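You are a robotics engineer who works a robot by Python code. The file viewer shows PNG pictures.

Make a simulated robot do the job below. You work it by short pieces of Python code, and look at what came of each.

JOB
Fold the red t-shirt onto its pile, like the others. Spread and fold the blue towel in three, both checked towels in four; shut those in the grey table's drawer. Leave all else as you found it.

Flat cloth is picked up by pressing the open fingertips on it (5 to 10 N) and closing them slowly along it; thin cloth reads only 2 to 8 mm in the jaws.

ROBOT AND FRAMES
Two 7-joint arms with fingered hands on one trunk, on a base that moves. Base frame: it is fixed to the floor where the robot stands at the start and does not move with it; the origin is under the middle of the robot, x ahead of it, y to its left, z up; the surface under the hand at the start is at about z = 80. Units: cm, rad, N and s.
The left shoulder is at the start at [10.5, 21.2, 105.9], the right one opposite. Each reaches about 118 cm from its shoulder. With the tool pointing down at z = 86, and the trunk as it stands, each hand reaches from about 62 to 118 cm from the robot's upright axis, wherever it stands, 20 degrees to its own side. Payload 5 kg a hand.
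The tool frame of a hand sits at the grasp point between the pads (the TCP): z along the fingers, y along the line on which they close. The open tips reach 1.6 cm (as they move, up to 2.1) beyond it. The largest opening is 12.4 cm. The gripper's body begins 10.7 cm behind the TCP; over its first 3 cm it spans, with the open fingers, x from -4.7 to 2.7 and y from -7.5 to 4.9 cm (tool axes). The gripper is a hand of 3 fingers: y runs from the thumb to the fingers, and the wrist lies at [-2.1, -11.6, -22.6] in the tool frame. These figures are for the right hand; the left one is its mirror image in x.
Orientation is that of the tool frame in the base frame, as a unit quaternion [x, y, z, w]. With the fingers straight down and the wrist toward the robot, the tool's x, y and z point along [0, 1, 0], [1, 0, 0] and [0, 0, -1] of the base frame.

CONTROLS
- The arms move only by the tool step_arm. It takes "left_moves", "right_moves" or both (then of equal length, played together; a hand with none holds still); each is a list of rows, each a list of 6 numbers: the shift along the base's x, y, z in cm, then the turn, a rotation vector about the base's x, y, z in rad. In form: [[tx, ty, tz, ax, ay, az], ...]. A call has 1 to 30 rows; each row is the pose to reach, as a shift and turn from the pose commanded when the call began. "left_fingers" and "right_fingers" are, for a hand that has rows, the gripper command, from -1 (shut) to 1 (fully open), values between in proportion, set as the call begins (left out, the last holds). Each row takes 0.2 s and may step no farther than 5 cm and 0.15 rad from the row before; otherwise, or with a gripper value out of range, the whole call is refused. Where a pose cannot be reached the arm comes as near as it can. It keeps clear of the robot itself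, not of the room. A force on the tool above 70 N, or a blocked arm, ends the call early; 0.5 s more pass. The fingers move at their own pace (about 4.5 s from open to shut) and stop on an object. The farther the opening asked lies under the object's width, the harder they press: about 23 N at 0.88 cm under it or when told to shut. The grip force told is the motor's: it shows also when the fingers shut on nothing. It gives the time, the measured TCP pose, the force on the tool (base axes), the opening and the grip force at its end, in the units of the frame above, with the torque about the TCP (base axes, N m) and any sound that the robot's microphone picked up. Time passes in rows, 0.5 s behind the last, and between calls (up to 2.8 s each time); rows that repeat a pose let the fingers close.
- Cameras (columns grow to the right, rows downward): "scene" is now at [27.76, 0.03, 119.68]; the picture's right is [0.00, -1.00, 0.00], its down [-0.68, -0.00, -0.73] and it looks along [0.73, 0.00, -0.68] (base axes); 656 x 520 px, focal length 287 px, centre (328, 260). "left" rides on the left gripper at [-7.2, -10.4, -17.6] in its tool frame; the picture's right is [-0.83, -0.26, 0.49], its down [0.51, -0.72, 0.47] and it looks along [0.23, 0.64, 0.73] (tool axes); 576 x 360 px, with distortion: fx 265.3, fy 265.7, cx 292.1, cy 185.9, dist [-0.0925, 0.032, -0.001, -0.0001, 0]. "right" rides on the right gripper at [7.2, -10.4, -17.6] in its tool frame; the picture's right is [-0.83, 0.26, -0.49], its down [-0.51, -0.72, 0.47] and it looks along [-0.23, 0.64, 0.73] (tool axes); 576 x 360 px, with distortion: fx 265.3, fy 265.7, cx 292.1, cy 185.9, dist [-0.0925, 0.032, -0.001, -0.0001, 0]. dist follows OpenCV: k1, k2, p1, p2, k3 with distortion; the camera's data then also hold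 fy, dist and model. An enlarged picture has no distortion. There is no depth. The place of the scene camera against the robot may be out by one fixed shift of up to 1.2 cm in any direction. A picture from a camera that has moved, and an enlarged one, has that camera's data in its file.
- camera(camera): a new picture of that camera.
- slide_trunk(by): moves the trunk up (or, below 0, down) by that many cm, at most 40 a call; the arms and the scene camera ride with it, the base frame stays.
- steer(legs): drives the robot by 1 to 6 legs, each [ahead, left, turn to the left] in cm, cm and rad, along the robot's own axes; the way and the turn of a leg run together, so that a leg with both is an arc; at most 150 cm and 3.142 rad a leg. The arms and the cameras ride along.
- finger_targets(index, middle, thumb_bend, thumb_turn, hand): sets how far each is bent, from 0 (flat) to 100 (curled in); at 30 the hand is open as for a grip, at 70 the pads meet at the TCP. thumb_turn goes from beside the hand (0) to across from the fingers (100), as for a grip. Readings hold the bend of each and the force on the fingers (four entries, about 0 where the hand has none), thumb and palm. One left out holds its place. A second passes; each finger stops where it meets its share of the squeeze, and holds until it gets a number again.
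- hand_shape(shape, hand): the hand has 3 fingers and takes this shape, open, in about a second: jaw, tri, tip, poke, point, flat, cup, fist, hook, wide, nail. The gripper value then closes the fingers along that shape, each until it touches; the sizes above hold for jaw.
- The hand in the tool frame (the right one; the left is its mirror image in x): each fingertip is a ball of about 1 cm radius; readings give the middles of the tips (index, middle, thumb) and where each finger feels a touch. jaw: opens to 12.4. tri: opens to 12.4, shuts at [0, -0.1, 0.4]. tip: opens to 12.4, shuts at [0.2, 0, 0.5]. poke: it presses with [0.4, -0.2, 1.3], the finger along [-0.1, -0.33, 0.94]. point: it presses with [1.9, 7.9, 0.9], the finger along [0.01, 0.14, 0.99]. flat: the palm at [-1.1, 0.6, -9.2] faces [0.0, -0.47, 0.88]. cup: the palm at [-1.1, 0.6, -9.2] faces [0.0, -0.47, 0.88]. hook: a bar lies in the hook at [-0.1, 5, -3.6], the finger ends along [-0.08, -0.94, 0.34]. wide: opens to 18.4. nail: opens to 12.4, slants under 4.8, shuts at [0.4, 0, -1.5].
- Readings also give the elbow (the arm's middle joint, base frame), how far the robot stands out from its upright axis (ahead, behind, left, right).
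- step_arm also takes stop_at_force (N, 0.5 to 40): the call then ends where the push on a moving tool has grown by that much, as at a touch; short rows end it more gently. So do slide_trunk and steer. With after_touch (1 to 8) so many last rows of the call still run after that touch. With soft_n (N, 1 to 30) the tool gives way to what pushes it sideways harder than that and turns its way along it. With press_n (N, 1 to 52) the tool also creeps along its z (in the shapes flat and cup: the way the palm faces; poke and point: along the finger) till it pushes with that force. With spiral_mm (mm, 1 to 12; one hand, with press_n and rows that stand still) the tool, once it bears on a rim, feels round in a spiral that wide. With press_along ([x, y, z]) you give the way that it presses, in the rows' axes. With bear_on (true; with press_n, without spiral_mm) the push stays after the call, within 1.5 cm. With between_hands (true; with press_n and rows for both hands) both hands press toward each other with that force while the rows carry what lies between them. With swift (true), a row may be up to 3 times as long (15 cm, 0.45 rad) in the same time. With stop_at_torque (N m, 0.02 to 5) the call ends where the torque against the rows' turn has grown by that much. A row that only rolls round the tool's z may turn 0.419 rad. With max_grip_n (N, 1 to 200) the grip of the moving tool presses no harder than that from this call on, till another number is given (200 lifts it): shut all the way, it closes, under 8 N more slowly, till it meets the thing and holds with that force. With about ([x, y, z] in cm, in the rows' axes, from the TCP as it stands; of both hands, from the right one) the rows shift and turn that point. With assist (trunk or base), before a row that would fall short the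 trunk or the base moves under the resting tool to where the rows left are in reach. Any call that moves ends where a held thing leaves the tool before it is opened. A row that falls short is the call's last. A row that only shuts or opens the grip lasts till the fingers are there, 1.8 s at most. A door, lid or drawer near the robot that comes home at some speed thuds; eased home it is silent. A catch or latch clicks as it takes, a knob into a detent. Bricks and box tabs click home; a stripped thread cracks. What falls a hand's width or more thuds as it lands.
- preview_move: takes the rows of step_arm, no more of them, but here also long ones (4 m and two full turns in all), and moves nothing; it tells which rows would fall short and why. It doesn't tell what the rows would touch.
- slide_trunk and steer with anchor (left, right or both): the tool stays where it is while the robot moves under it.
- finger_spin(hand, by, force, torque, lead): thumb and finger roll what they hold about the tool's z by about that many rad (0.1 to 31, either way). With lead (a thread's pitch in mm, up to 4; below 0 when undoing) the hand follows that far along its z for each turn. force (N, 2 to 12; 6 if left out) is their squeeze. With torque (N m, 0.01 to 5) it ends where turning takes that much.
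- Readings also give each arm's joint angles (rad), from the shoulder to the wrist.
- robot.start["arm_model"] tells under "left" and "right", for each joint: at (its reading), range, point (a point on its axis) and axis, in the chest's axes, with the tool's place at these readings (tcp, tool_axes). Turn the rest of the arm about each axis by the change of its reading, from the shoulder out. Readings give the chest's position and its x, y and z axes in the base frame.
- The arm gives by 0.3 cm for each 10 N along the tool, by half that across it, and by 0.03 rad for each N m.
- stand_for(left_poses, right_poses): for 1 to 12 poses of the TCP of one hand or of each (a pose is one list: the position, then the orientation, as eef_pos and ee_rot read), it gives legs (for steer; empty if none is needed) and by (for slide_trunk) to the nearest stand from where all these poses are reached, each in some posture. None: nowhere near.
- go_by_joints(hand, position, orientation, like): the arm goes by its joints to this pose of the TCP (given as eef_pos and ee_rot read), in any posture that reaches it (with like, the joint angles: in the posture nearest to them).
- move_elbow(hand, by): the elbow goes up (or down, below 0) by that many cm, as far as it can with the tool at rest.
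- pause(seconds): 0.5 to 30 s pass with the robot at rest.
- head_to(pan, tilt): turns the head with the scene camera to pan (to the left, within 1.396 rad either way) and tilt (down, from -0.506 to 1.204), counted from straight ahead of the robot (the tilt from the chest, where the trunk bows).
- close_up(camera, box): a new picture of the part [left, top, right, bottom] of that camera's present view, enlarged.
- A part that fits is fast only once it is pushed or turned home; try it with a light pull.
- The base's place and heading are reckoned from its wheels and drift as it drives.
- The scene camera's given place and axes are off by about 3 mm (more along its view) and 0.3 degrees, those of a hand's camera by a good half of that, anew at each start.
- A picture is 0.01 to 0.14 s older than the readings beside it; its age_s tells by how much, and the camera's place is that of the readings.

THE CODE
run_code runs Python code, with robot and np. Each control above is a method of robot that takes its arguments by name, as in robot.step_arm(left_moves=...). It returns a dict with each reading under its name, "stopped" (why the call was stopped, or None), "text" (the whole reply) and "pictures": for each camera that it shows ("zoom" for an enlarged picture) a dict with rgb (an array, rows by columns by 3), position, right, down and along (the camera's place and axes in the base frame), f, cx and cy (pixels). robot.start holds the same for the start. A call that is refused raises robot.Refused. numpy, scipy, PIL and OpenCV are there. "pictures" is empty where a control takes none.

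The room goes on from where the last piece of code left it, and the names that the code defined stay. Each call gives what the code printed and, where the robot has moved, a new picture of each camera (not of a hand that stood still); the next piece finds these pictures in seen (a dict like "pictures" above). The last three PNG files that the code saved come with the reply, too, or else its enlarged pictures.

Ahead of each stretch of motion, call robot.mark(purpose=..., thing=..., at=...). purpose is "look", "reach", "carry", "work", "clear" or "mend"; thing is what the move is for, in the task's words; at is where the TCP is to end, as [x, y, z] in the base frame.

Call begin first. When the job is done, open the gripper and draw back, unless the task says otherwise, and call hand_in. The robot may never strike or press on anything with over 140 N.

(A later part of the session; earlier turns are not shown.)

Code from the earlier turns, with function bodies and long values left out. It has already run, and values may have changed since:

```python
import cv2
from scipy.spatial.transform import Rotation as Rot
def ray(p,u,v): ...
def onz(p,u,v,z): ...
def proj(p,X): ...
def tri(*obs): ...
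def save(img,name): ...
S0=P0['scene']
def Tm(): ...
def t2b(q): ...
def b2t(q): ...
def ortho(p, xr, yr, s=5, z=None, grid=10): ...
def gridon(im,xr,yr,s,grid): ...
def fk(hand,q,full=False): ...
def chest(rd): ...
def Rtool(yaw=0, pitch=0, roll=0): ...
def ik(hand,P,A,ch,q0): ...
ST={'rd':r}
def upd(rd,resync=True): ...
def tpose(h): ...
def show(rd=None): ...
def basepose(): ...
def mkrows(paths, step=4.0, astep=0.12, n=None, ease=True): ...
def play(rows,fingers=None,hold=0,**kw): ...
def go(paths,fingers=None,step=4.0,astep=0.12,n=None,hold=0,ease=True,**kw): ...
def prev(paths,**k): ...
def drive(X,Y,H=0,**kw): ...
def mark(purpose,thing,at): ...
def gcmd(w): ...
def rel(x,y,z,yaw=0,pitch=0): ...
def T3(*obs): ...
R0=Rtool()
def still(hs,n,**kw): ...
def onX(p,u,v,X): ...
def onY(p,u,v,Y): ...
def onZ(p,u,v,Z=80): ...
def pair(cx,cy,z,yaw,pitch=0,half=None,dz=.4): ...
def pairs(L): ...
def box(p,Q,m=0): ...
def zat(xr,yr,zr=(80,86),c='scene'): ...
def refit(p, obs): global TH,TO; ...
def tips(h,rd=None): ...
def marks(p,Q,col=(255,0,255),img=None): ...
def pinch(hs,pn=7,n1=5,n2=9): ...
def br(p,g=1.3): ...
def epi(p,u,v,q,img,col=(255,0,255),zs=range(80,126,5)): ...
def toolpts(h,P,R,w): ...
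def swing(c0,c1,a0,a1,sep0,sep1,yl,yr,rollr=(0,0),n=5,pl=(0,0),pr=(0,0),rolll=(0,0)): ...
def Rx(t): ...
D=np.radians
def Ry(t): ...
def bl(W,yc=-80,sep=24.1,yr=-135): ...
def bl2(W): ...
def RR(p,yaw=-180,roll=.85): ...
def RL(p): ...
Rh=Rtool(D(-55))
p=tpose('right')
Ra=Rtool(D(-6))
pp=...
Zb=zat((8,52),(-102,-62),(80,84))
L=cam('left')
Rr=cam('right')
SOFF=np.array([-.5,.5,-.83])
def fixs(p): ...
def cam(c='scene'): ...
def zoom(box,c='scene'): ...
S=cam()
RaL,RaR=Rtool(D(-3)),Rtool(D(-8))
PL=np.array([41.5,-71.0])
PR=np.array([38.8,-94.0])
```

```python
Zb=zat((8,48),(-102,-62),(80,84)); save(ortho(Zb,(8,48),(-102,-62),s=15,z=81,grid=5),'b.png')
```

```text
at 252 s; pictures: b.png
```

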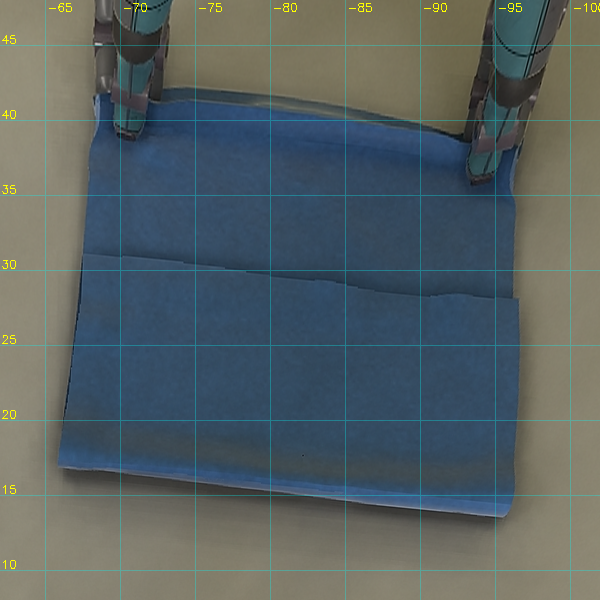

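```python
def f2(W):
    u=np.array([np.cos(D(-6)),np.sin(D(-6))])
    return {'left':[([*(PL+u*d),z],Rtool(D(-5),p)) for d,z,p in W],'right':[([*(PR+u*d),z+.55],Rtool(D(-7),p)) for d,z,p in W]}
pp=f2([(-1.5,86,.05),(-8,90.2,.2),(-14.5,88.3,.42),(-18.7,83.9,.6)])
prev(pp,step=2); go(pp,step=2); show()
save(np.hstack([br(zoom([230,150,576,360],'left'),1.1)[:348],br(zoom([0,130,346,340],'right'),1.6)[:348]]),'a.png')
save(br(zat((8,40),(-102,-62),(80,86))),'b.png')
```

```text
14 rows; right hand would fall short: row 10, 11, 12, 13, 14 (row 10: joint 5 at its end (1 is at the shoulder); short by 2.0 cm and 0.07 rad; another posture of the arm reaches the last pose; with assist the robot looks for a place from which the rows are in reach)
left fingertips at the last pose, as now bent (base frame): [[91.9, -35.6, 83.2], [93.0, -33.3, 83.4], [91.0, -33.8, 82.4]]
right fingertips at the last pose, as now bent (base frame): [[80.9, -54.4, 83.9], [79.7, -56.1, 83.9], [79.2, -54.1, 82.9]]
!! off left 6.54
!! off right 8.42
t 254.8 stopped None base [-49.4  -68.5    0.01]
  left [ 27.82 -69.58  88.18] F [ 0.23 -0.77  0.3 ] w 0.0 gf 23.0 [0.1, 0.0, 0.1, 0.0, 0.0, 0.0] q [ 1.37  0.56 -1.33  1.9   0.05 -1.26  1.31]
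  right [ 26.83 -92.79  89.59] F [-0.94 -0.08  0.2 ] w 0.0 gf 22.9 [0.1, 0.0, 0.0, 0.0, 0.0, 0.0] q [ 2.1   0.92 -2.18  2.01 -2.86  1.05 -1.31]
   ['right hand out of reach, approached as far as the arm can: row 10 (row 10: joint 5 at its end (1 is at the shoulder); short by 2.0 cm and 0.07 rad)', "left joints allow a turn about the tool's z of: [1.222, -1.222]", "right joints allow a turn about the tool's z of: [5.934, -1.047]"]
at 255 s; pictures: scene, right, left, a.png, b.png
```

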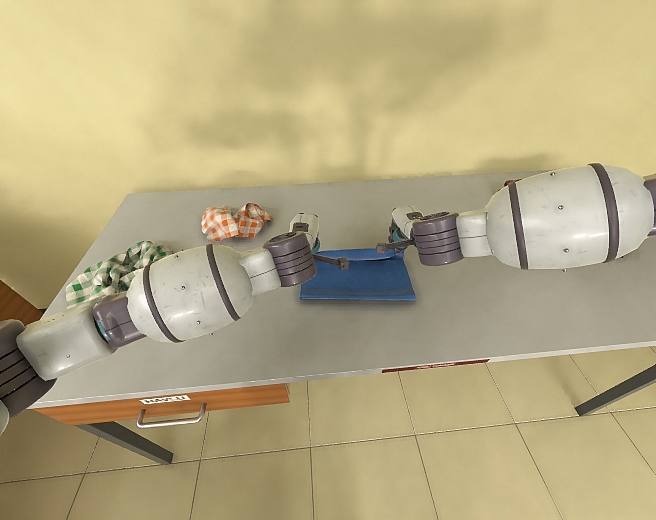

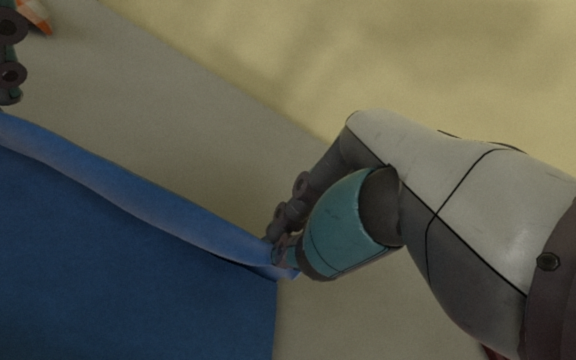

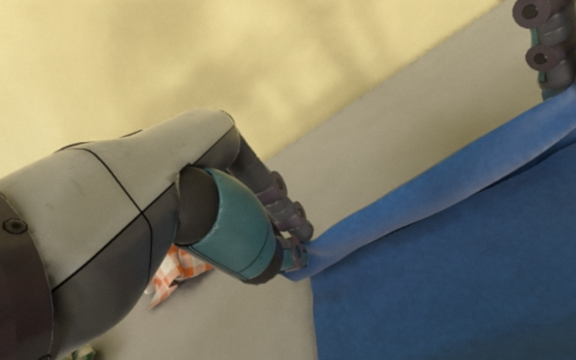

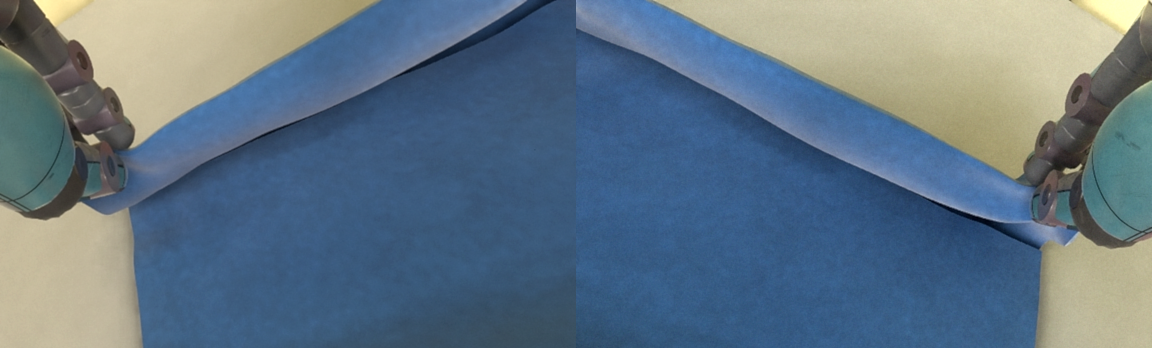

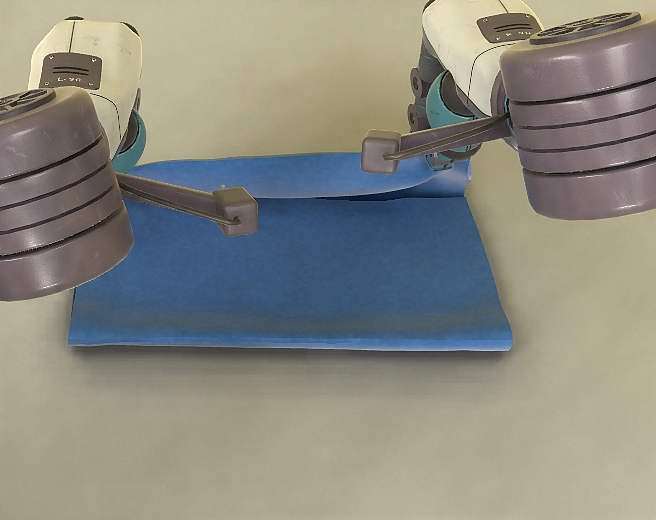

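```python
upd(ST['rd'])
def ok(paths,quiet=True,**k):
    rows=mkrows(paths,**k); N=len(next(iter(rows.values())))
    idx=np.unique(np.linspace(0,N-1,min(N,30)).round().astype(int))
    t=robot.preview_move(**{h+'_moves':v[idx].tolist() for h,v in rows.items()})['text'].split('\n')[0]
    good='every row is in reach' in t
    if not good or not quiet: print(N,'rows;',t)
    return good
_go=go
def go(paths,fingers=None,step=4.0,astep=0.12,n=None,hold=0,ease=True,force=False,**kw):
    if not force and not ok(paths,step=step,astep=astep,n=n,ease=ease): raise RuntimeError('not in reach; nothing moved')
    rd=_go(paths,fingers,step,astep,n,hold,ease,**kw)
    if 'out of reach' in rd['text']: upd(rd); print('fell short')
    return rd
u=np.array([np.cos(D(-6)),np.sin(D(-6))])
def RRt(p,r=0): return Rtool(D(-7),p,r)
pp={'left':[([*(PL+u*-16.3),86.8],Rtool(D(-5),.42)),([*(PL+u*-18.7),83.9],Rtool(D(-5),.45))],'right':[([*(PR+u*-16),87.4],RRt(.22)),([*(PR+u*-18.7),84.45],RRt(.22))]}
go(pp,step=2); show()
save(np.hstack([br(zoom([230,150,576,360],'left'),1.1)[:348],br(zoom([0,130,346,340],'right'),1.6)[:348]]),'a.png')
save(br(zat((8,40),(-102,-62),(80,86))),'b.png')
```

```text
t 257.5 stopped None base [-49.4  -68.5    0.01]
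  left [ 22.87 -69.05  83.91] F [ 0.07 -0.41  0.3 ] w 0.0 gf 23.0 [0.0, 0.0, 0.1, 0.1, 0.0, 0.0] q [ 1.26  0.59 -1.36  1.98 -0.12 -1.27  1.38]
  right [ 20.21 -92.1   84.47] F [-0.62  0.17  0.5 ] w 0.0 gf 23.1 [0.0, 0.0, 0.1, 0.0, 0.0, 0.1] q [ 1.99  0.96 -2.13  2.09 -2.86  1.09 -1.33]
   ["left joints allow a turn about the tool's z of: [1.571, -1.047]", "right joints allow a turn about the tool's z of: [5.236, 0.0]"]
at 257 s; pictures: scene, right, left, a.png, b.png
```

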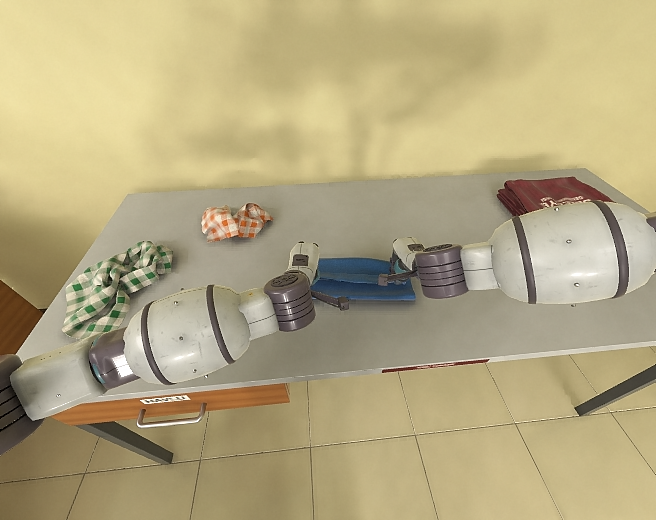

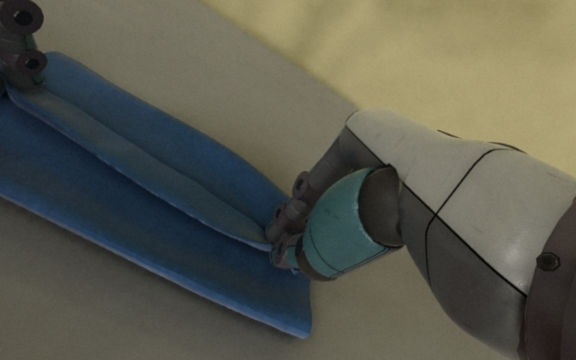

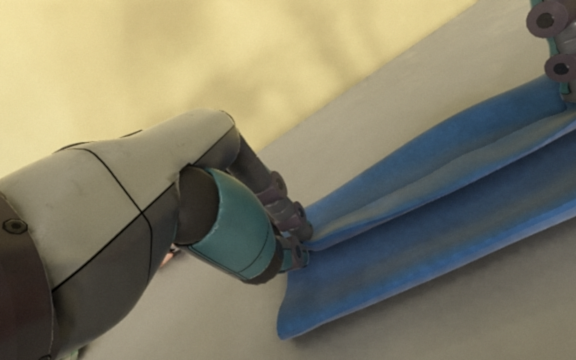

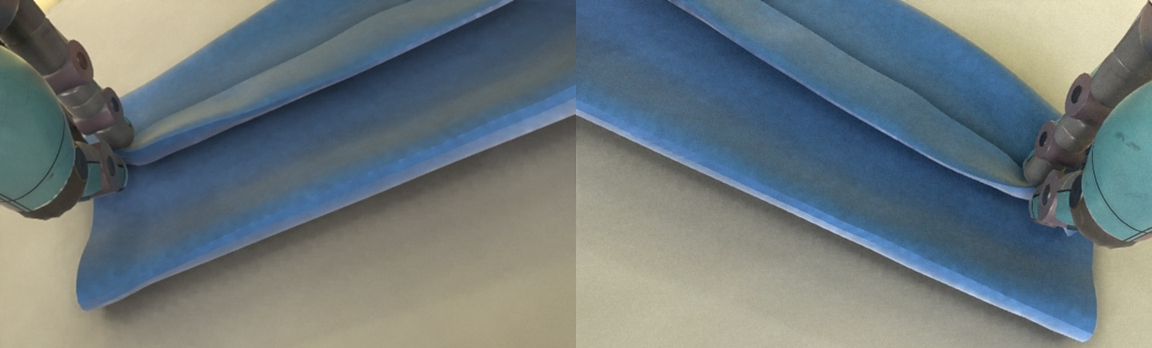

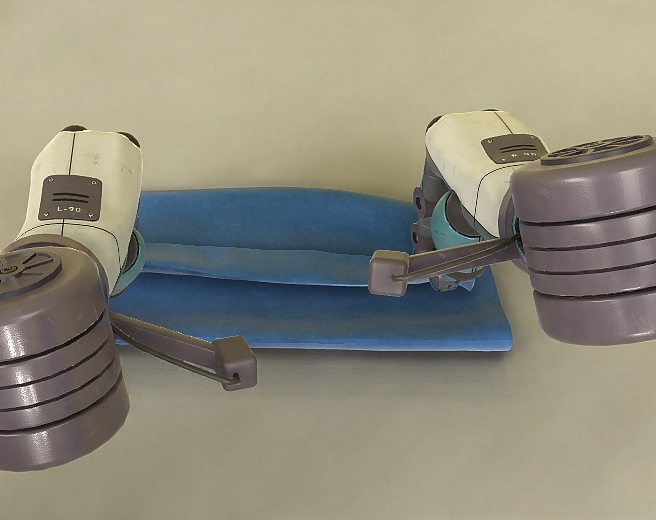

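```python
mark('clear','blue towel',[20,-69,90])
pp={'left':[([*(PL+u*-19.2),85.0],Rtool(D(-5),.3))],'right':[([*(PR+u*-19.2),85.4],RRt(.15))]}
go(pp,fingers={'left':gcmd(5),'right':gcmd(5)},n=6,ease=False); show()
save(np.hstack([br(zoom([230,150,576,360],'left'),1.1)[:348],br(zoom([0,130,346,340],'right'),1.6)[:348]]),'a.png')
save(br(zat((8,40),(-102,-62),(80,86))),'b.png')
```

```text
t 259.0 stopped None base [-49.4  -68.5    0.01]
  left [ 22.35 -69.02  85.03] F [ 0.33 -0.51  0.2 ] w 4.97 gf 0.0 [0.0, 0.0, 0.0, 0.0, 0.0, 0.0] q [ 1.32  0.59 -1.33  1.98  0.11 -1.32  1.3 ]
  right [ 19.67 -92.11  85.38] F [-0.59 -0.15  0.1 ] w 4.87 gf 0.1 [0.1, 0.0, 0.0, 0.1, 0.1, 0.0] q [ 2.02  0.97 -2.13  2.1  -2.74  1.07 -1.39]
   ["left joints allow a turn about the tool's z of: [1.396, -1.047]", "right joints allow a turn about the tool's z of: [5.236, -0.873]"]
at 259 s; pictures: scene, right, left, a.png, b.png
```

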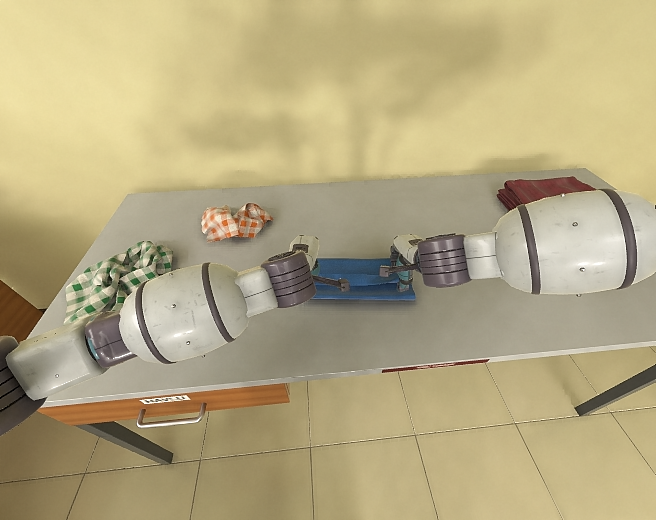

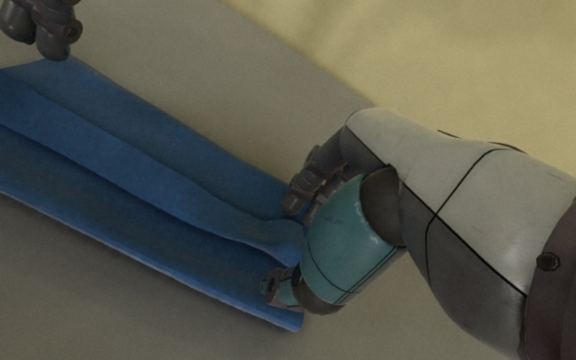

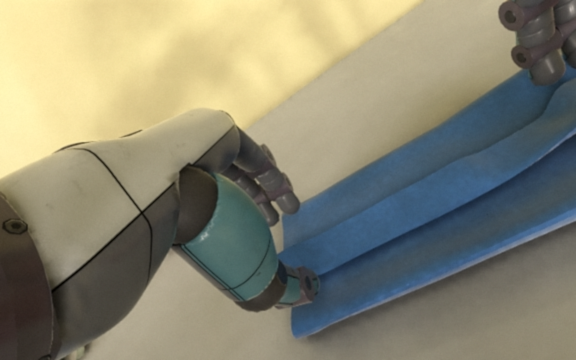

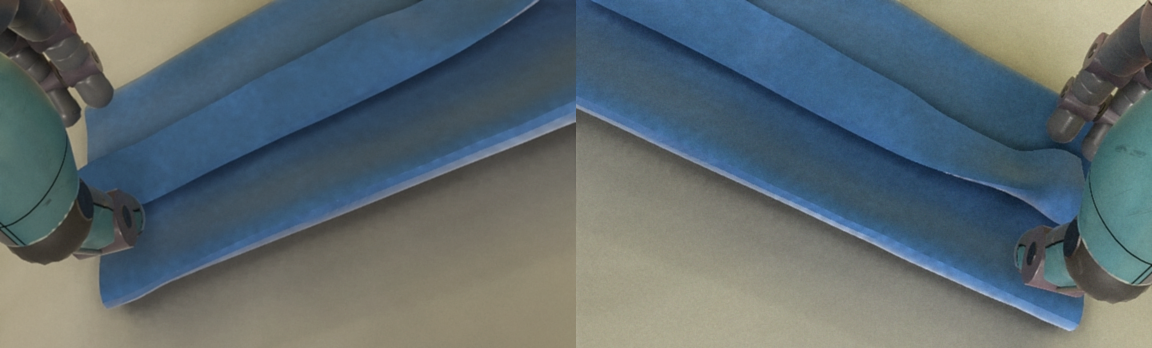

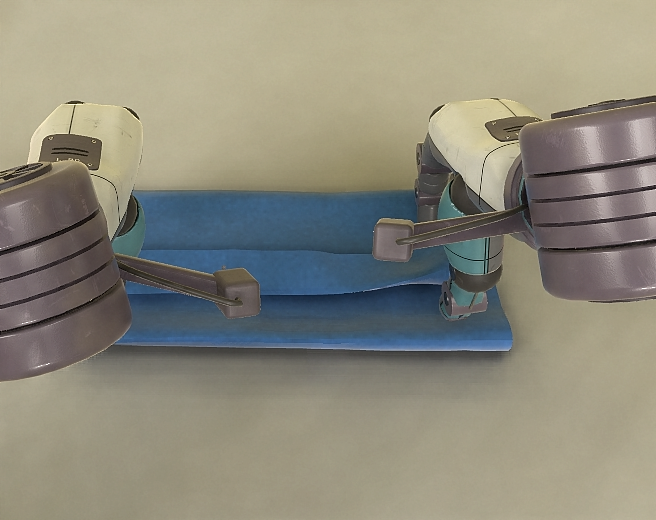

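```python
a=zoom([345,255,405,303]); b=zoom([235,195,325,275],'right'); c=zoom([270,200,400,300],'left')
save(np.hstack([br(a)[80:438],br(b,1.8),br(c,1.2)]),'a.png')
```

```text
at 259 s; pictures: a.png
```

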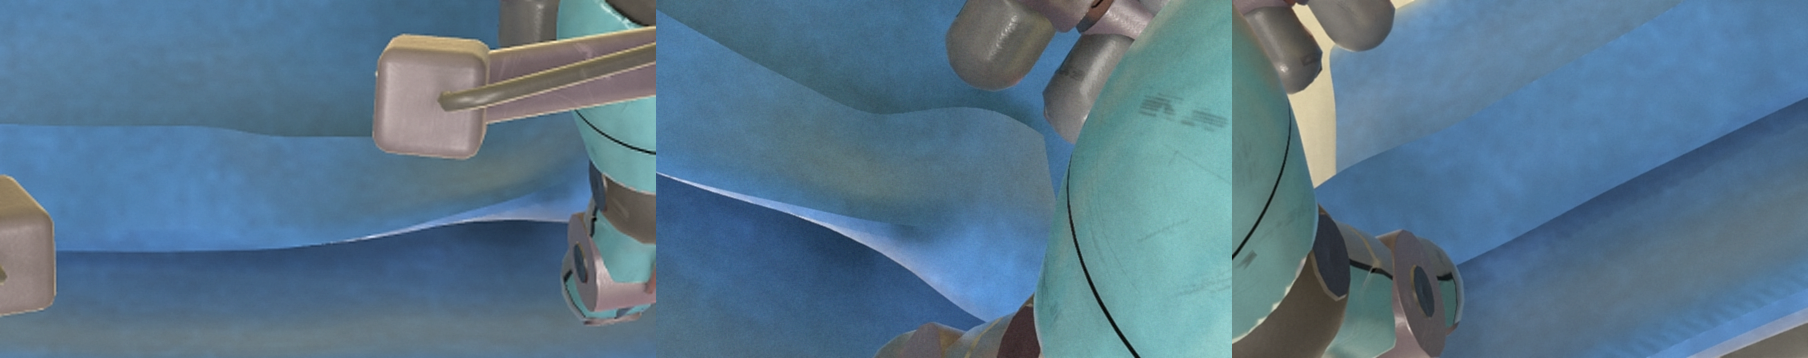

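```python
def epiline(p,pts,q,qpts):
    # intersect rays of p with the plane through q's two image points
    o1,d1=ray(q,*qpts[0]); _,d2=ray(q,*qpts[1]); n=np.cross(d1,d2); out=[]
    for uv in pts:
        o,d=ray(p,*uv); out.append(b2t(o+d*((o1-o)@n)/(d@n)))
    return np.array(out)
Zs=zat((8,40),(-102,-62),(80,86))
print('free edge',epiline(c,[(110,172),(230,120),(440,5)],Zs,[(140,251),(300,250)]))
print('crease',epiline(c,[(240,258),(560,105)],Zs,[(140,294),(300,294)]))
print('free edge R',epiline(b,[(20,25),(200,110),(320,108)],Zs,[(330,253),(400,254)]))
print(tips('left'),tips('right'))
```

```text
free edge [[ 20.29 -69.05  86.45]
 [ 22.21 -71.23  84.07]
 [ 21.79 -76.61  83.99]]
crease [[ 26.48 -67.37  74.6 ]
 [ 20.94 -77.68  80.12]]
free edge R [[ 30.49 -87.41  72.69]
 [ 36.71 -96.53  64.49]
 [-41.18 -54.75 157.6 ]]
[[ 25.68 -70.11  85.57]
 [ 25.98 -67.89  85.59]
 [ 19.04 -68.7   83.58]] [[ 23.3  -91.77  85.36]
 [ 22.96 -94.24  85.38]
 [ 16.22 -91.64  84.4 ]]
at 259 s; pictures: 320_zoom.png
```

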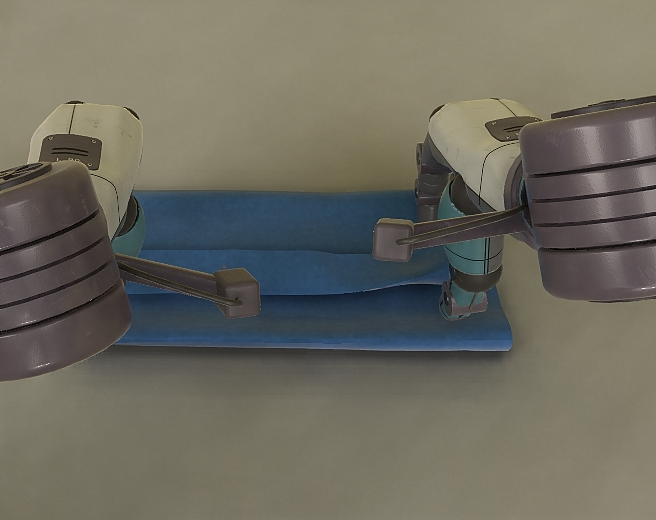

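```python
mark('mend','blue towel',[15.5,-68.5,84.4])
def f3(W):
    return {'left':[([*(PL+u*d+[0,-.6]),z],Rtool(D(-5),p)) for d,z,p in W],'right':[([*(PR+u*d+[0,.3]),z+.5],Rtool(D(-7),p)) for d,z,p in W]}
go(f3([(-19.3,84.4,-.15),(-22,84.2,-.2),(-26,84.4,-.2)]),step=1.2); show()
mark('clear','blue towel',[12,-52,96])
pp=f3([(-27,89,-.1)]); pp['left']+=[([12,-48,97],R0)]; pp['right']+=[([10,-106,97],R0)]
go(pp)
Zb=zat((8,40),(-102,-62),(80,86)); save(br(Zb),'a.png'); save(ortho(Zb,(8,40),(-102,-62),s=15,z=81.5,grid=5),'b.png')
```

```text
t 261.7 stopped None base [-49.4  -68.5    0.01]
  left [ 15.55 -68.85  84.39] F [ 0.39 -0.16  0.3 ] w 4.97 gf 0.0 [0.0, 0.0, 0.0, 0.1, 0.0, 0.1] q [ 1.39  0.55 -1.26  1.93  0.68 -1.54  1.15]
  right [ 12.98 -91.03  84.84] F [ 0.41  0.07 -0.2 ] w 4.87 gf 0.1 [0.0, 0.0, 0.1, 0.0, 0.1, 0.0] q [ 2.11  0.96 -2.16  2.1  -2.27  1.05 -1.61]
   ["left joints allow a turn about the tool's z of: [4.014, -1.92]", "right joints allow a turn about the tool's z of: [5.236, -0.698]"]
at 265 s; pictures: scene, right, left, a.png, b.png
```

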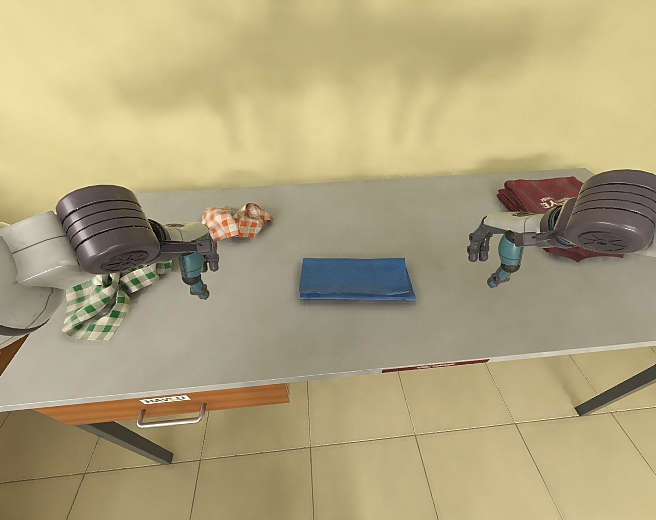

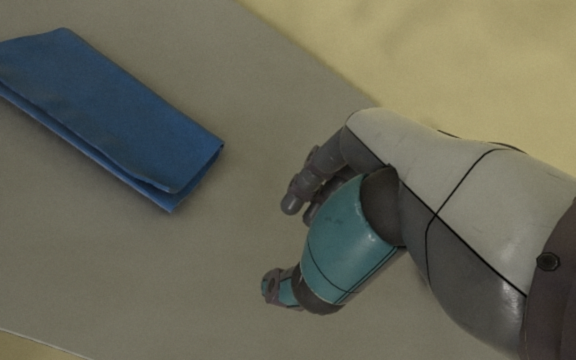

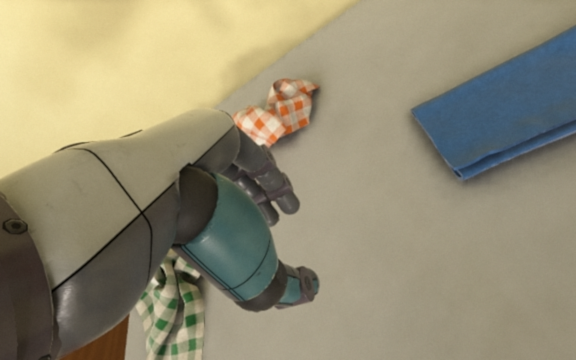

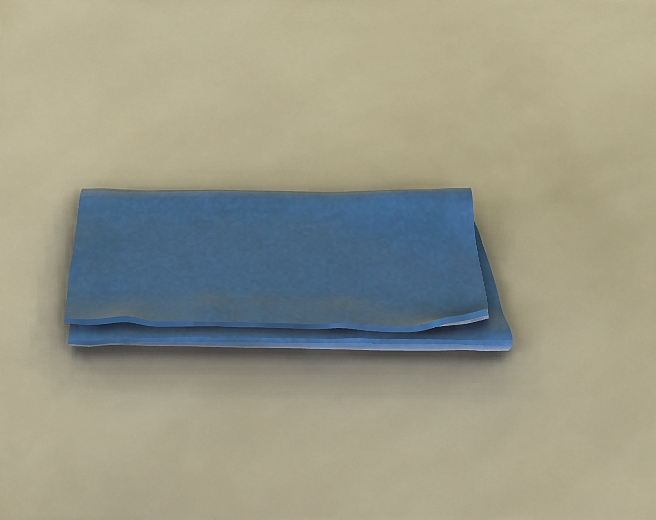

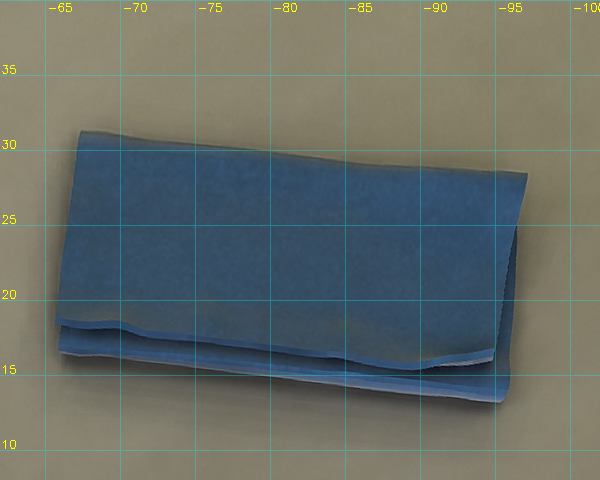

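```python
mark('look','checked towels',[12,-48,97])
upd(robot.head_to(pan=0.75,tilt=0.85))
S=cam(); S6=S
Zg=zat((8,48),(-30,-2),(80,86)); Zo=zat((42,64),(-58,-30),(80,86))
save(br(Zg,1.1),'a.png'); save(br(Zo,1.1),'b.png')
```

```text
at 266 s; pictures: scene, a.png, b.png
```

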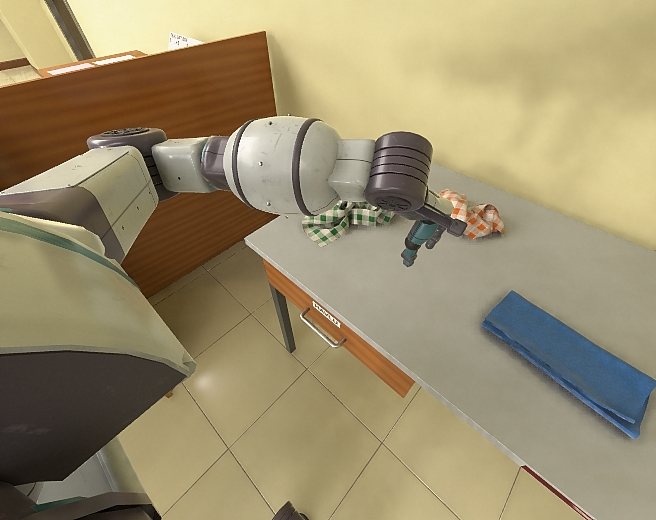

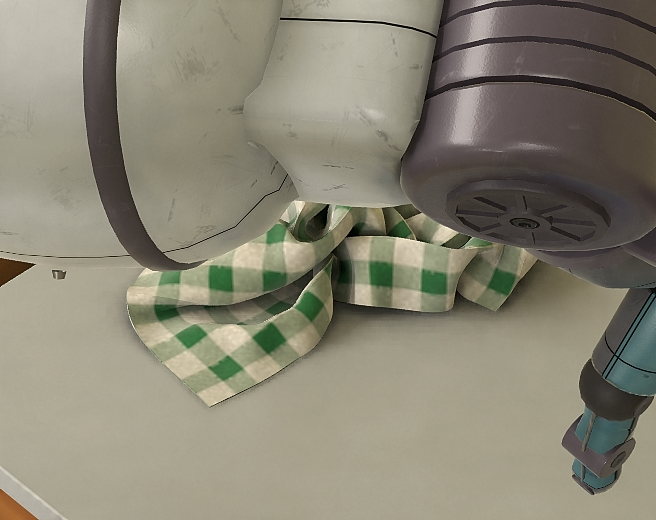

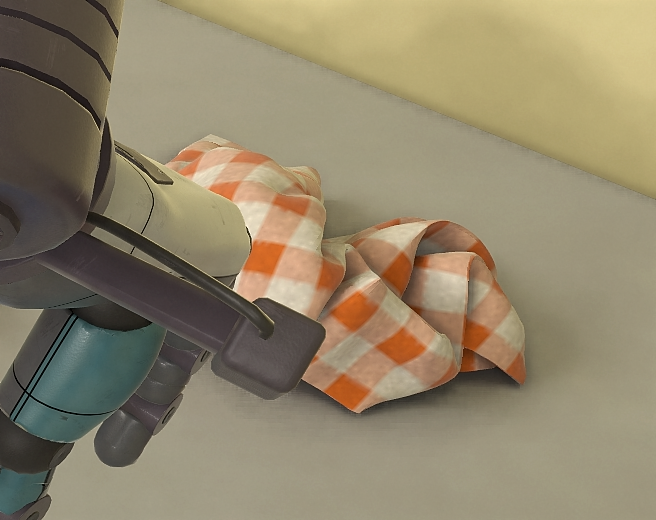

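```python
print('panel foot',onZ(S6,204,266,0),onZ(S6,155,305,0),'bar end',onZ(S6,170,397,0),'foot of robot',onZ(S6,290,503,5))
X,e=tri((S6,170,397),(S0,108,459)); print('bar end tri',b2t(X),e)
X,e=tri((S6,266,31),(S0,135,20)); print('panel top',b2t(X),e)
print('green corner',onZ(Zg,210,406,80.3),onZ(Zg,130,320,80.3),onZ(Zg,320,338,80.3))
```

```text
panel foot [ 0.96 77.71  0.  ] [-34.05  72.08   0.  ] bar end [-52.03  18.56   0.  ] foot of robot [-38.84 -50.23   5.  ]
bar end tri [-57.3   35.83 -28.2 ] [1.4628146386047811, 1.4628146386048166]
panel top [ 79.99  91.09 109.11] [3.7330091701681205, 3.73300917016812]
green corner [ 10.04 -20.32  80.3 ] [ 12.24 -10.24  80.3 ] [ 20.1  -21.35  80.3 ]
at 266 s; pictures: none, as the robot has not moved
```

```python
mark('reach','checked towels',[6,-2,97])
go({'left':[rel(54,40,97)]})
drive(-48,-42,0)
upd(robot.head_to(pan=0.1,tilt=0.8)); show()
S=cam(); save(ortho(S,(-10,80),(-110,10),s=7,z=80.3),'c.png')
Zg=zat((8,46),(-30,-2),(80,85)); Zo=zat((42,62),(-58,-30),(80,86))
save(br(Zg,1.1),'a.png'); save(br(Zo,1.1),'b.png')
```

```text
t 272.5 stopped None base [-47.77 -42.69  -0.01]
  left [ 6.13 -3.11 97.01] F [ 0.25 -0.33  0.1 ] w 4.97 gf 0.0 [0.0, 0.1, 0.0, 0.0, 0.0, 0.0] q [ 1.23  1.62 -1.04  2.35  0.91 -0.95  0.96]
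  right [ 10.86 -81.02  97.  ] F [-0.05 -0.13  0.  ] w 4.87 gf 0.0 [0.1, 0.0, 0.1, 0.0, 0.0, 0.0] q [ 2.29  1.46 -2.09  2.26 -2.24  0.98 -2.11]
at 273 s; pictures: scene, right, left, c.png, a.png, b.png
```

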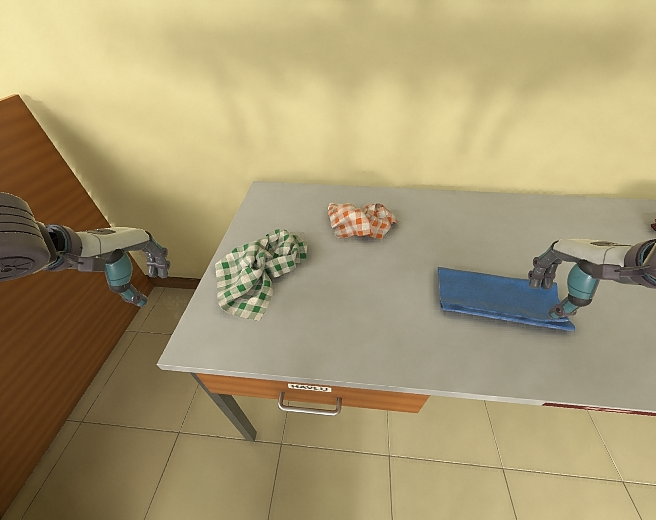

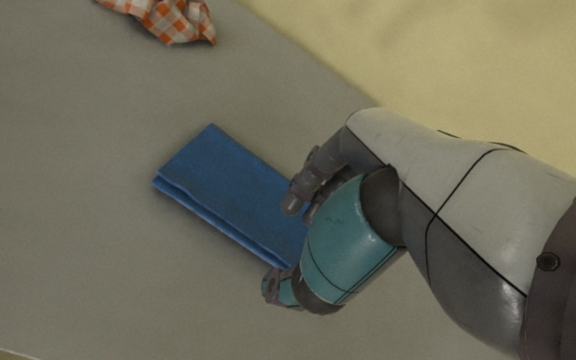

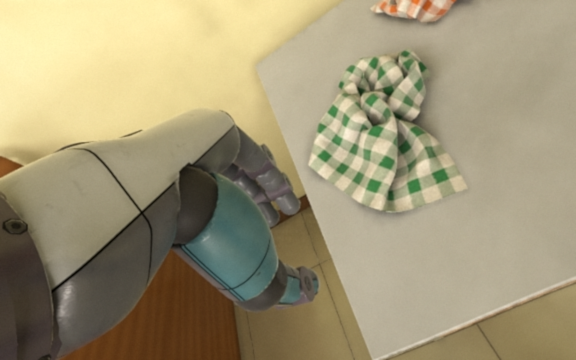

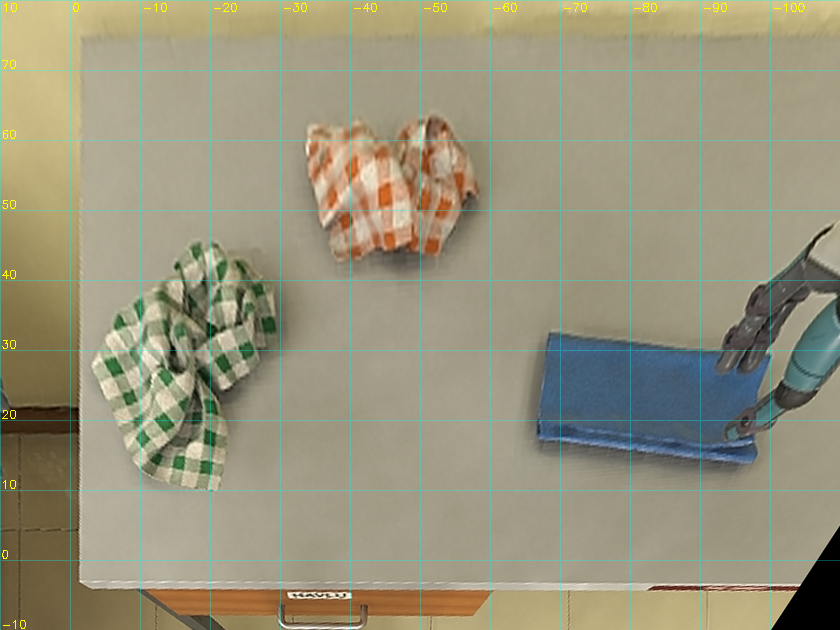

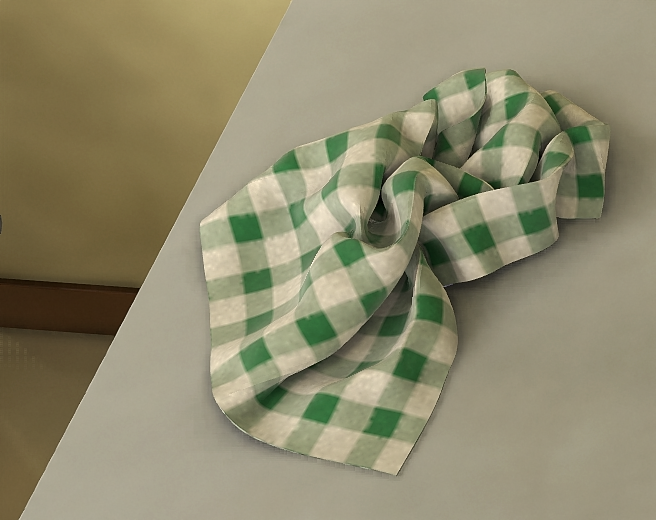

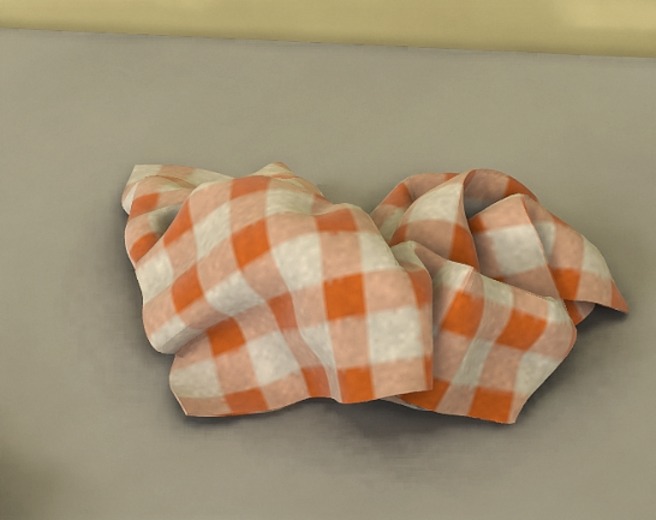

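```python
ZL=zoom([290,85,490,225],'left')
Z1=zat((8,32),(-24,-1),(80,83))
save(cv2.resize(br(ZL,1.0),None,fx=1.5,fy=1.5,interpolation=cv2.INTER_CUBIC),'a.png'); save(br(Z1,1.1),'b.png')
save(np.hstack([ortho(Z1,(5,36),(-27,2),s=20,z=80.3,grid=5),ortho(ZL,(5,36),(-27,2),s=20,z=80.3,grid=5)]),'c.png')
```

```text
at 273 s; pictures: a.png, b.png, c.png
```

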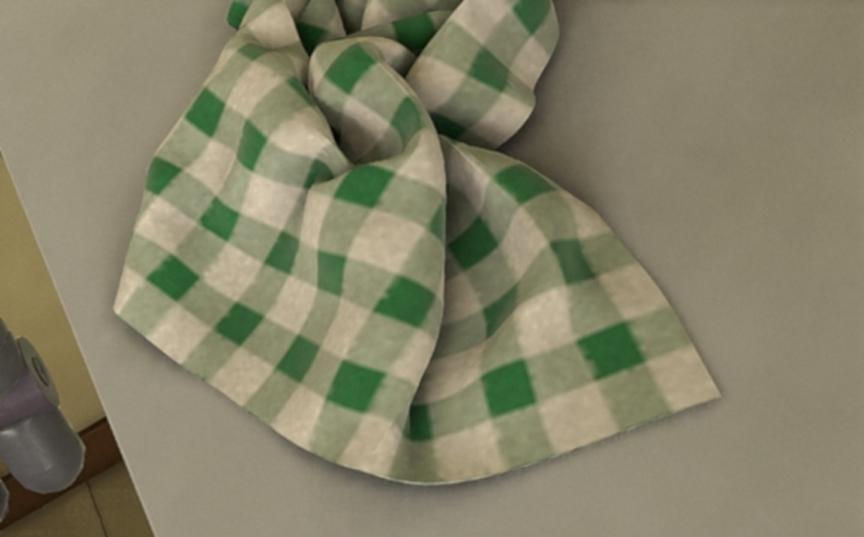

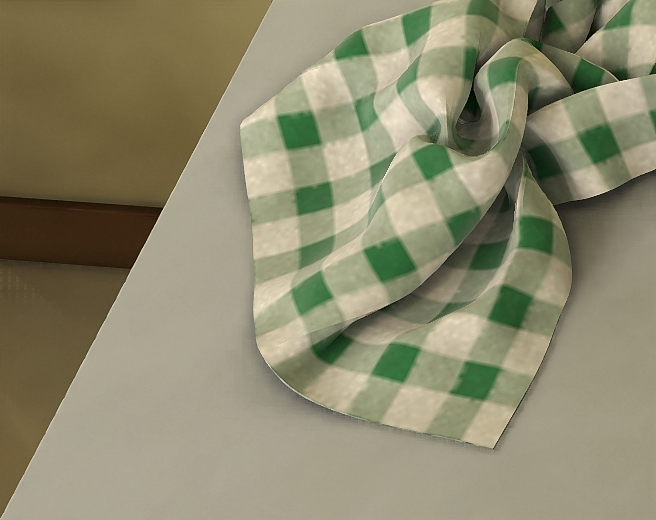

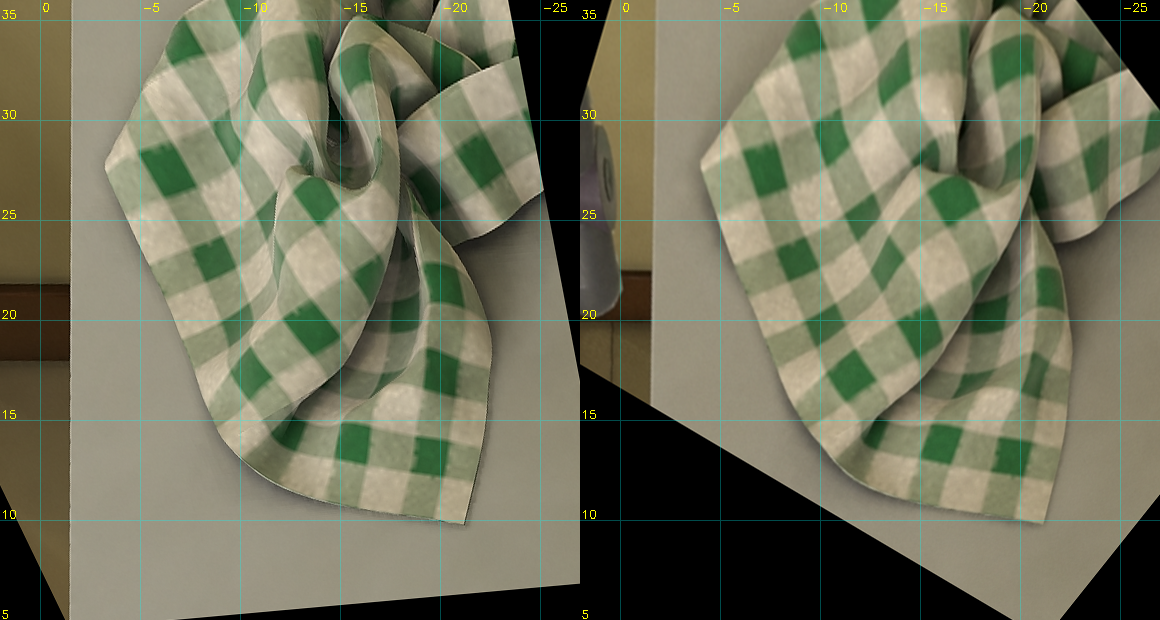

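```python
RGl,RGr=Rtool(D(-92)),Rtool(D(23))
PL=np.array([27.0,-8.0]); PR=np.array([13.9,-19.1])
pp={'left':[([18,-3,96],Rtool(D(-45))),([26.5,-6.5,90],Rtool(D(-85))),([*PL,85],RGl)],'right':[([9,-52,97],Rtool(D(8))),([11.5,-25,91],Rtool(D(20))),([*PR,85.4],RGr)]}
ok(pp,quiet=False)
ok({'left':pp['left']+[([*PL,81.5],RGl),([27,-10,100],Rtool(D(-80))),([25,-14,128],Rtool(D(-45)))],'right':pp['right']+[([*PR,82],RGr),([16,-24,100],Rtool(D(25))),([25,-35,128],Rtool(D(35)))]},quiet=False)
```

```text
18 rows; every row is in reach
31 rows; every row is in reach
at 273 s; pictures: scene
```

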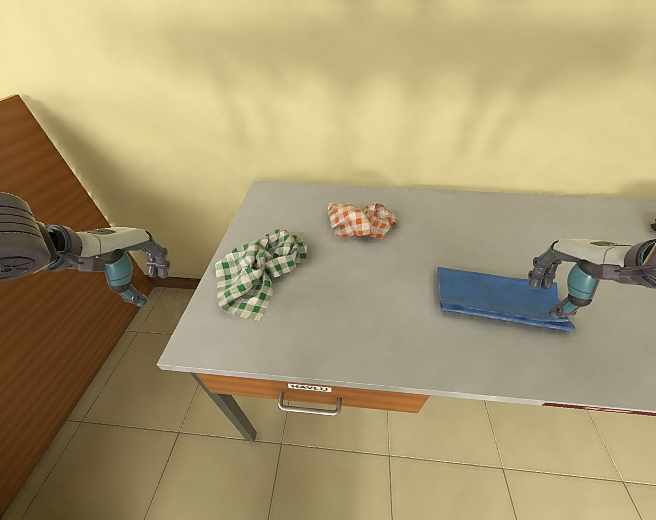

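```python
mark('reach','green checked towel',[*PL,81.6])
go(pp,fingers={'left':gcmd(4.5),'right':gcmd(4.5)}); show()
def landing(hs,z=80.3):
    ims=[]
    for h in hs:
        T=tips(h); T[:,2]=z
        p=zoom([200,170,460,332] if h=='left' else [130,170,390,332],h)
        ims.append(marks(p,T,img=br(p,1.0 if h=='left' else 1.5)))
    save(np.hstack(ims),'a.png')
landing(['left','right'])
```

```text
t 277.2 stopped None base [-47.77 -42.69  -0.01]
  left [27.   -8.04 85.02] F [ 0.11 -0.5   0.4 ] w 4.51 gf 0.0 [0.0, 0.0, 0.0, 0.0, 0.0, 0.0] q [ 1.38  0.9  -1.01  1.29  1.83 -1.37 -1.37]
  right [ 13.93 -19.14  85.43] F [-0.09 -0.04  0.  ] w 4.46 gf 0.0 [0.1, 0.0, 0.0, 0.0, 0.0, 0.0] q [ 1.94  0.12 -1.94  1.8  -2.41  1.13 -1.56]
   ["left joints allow a turn about the tool's z of: [1.92, -3.84]", "right joints allow a turn about the tool's z of: [5.236, -0.873]"]
at 277 s; pictures: scene, right, left, a.png
```

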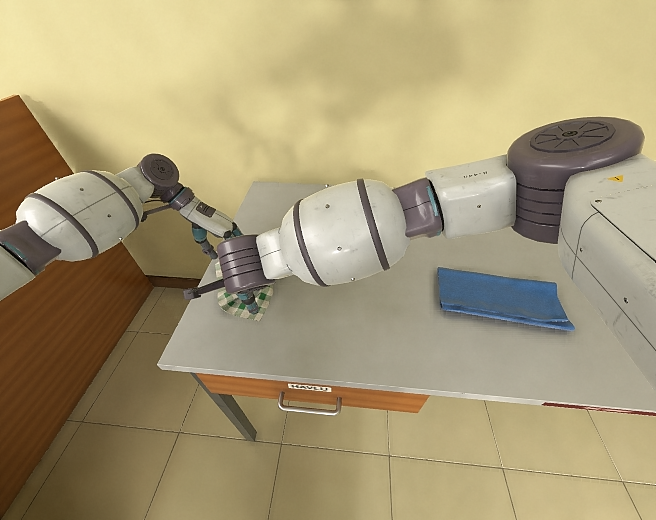

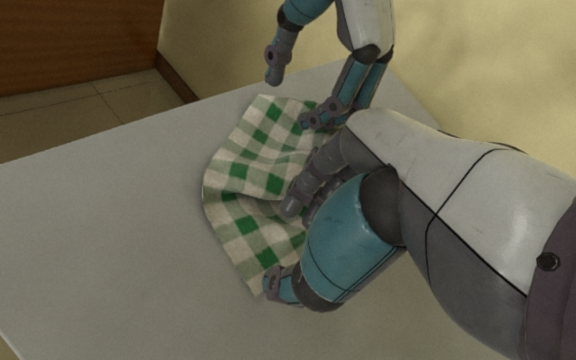

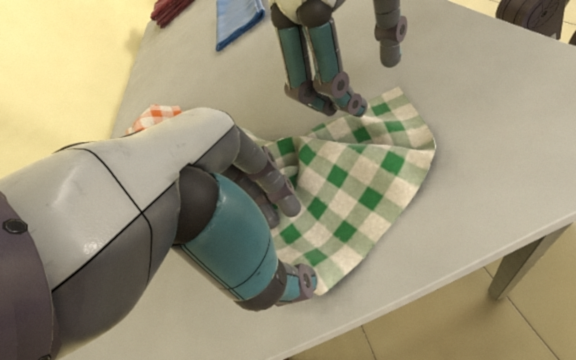

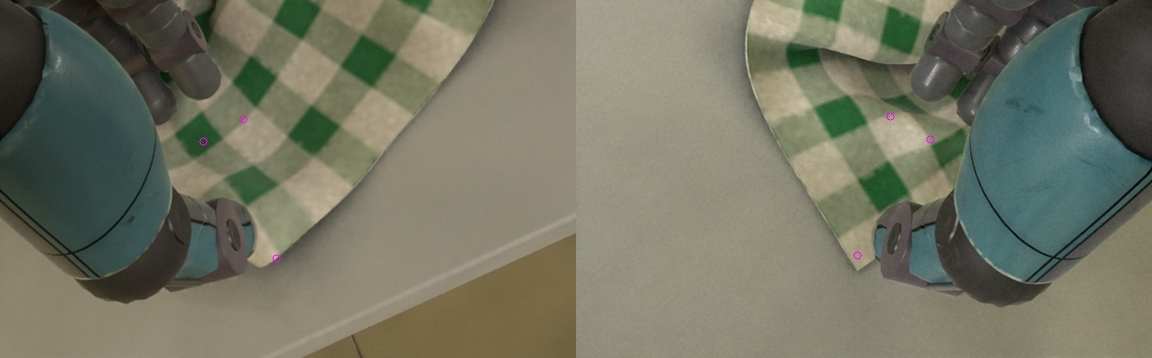

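```python
PL+= [.5,-.7]; PR+=[.3,.15]
go({'left':[([*PL,82.4],RGl)],'right':[([*PR,82.8],RGr)]},step=2)
mark('work','green checked towel',[25,-19,128])
pinch(['left','right'])
save(np.hstack([br(zoom([230,170,430,320],'left'),1.0),br(zoom([170,170,370,320],'right'),1.5)]),'a.png')
```

```text
pinch z [np.float64(81.51), np.float64(81.97)] w [0.0, 0.0]
at 284 s; pictures: scene, right, left, a.png
```

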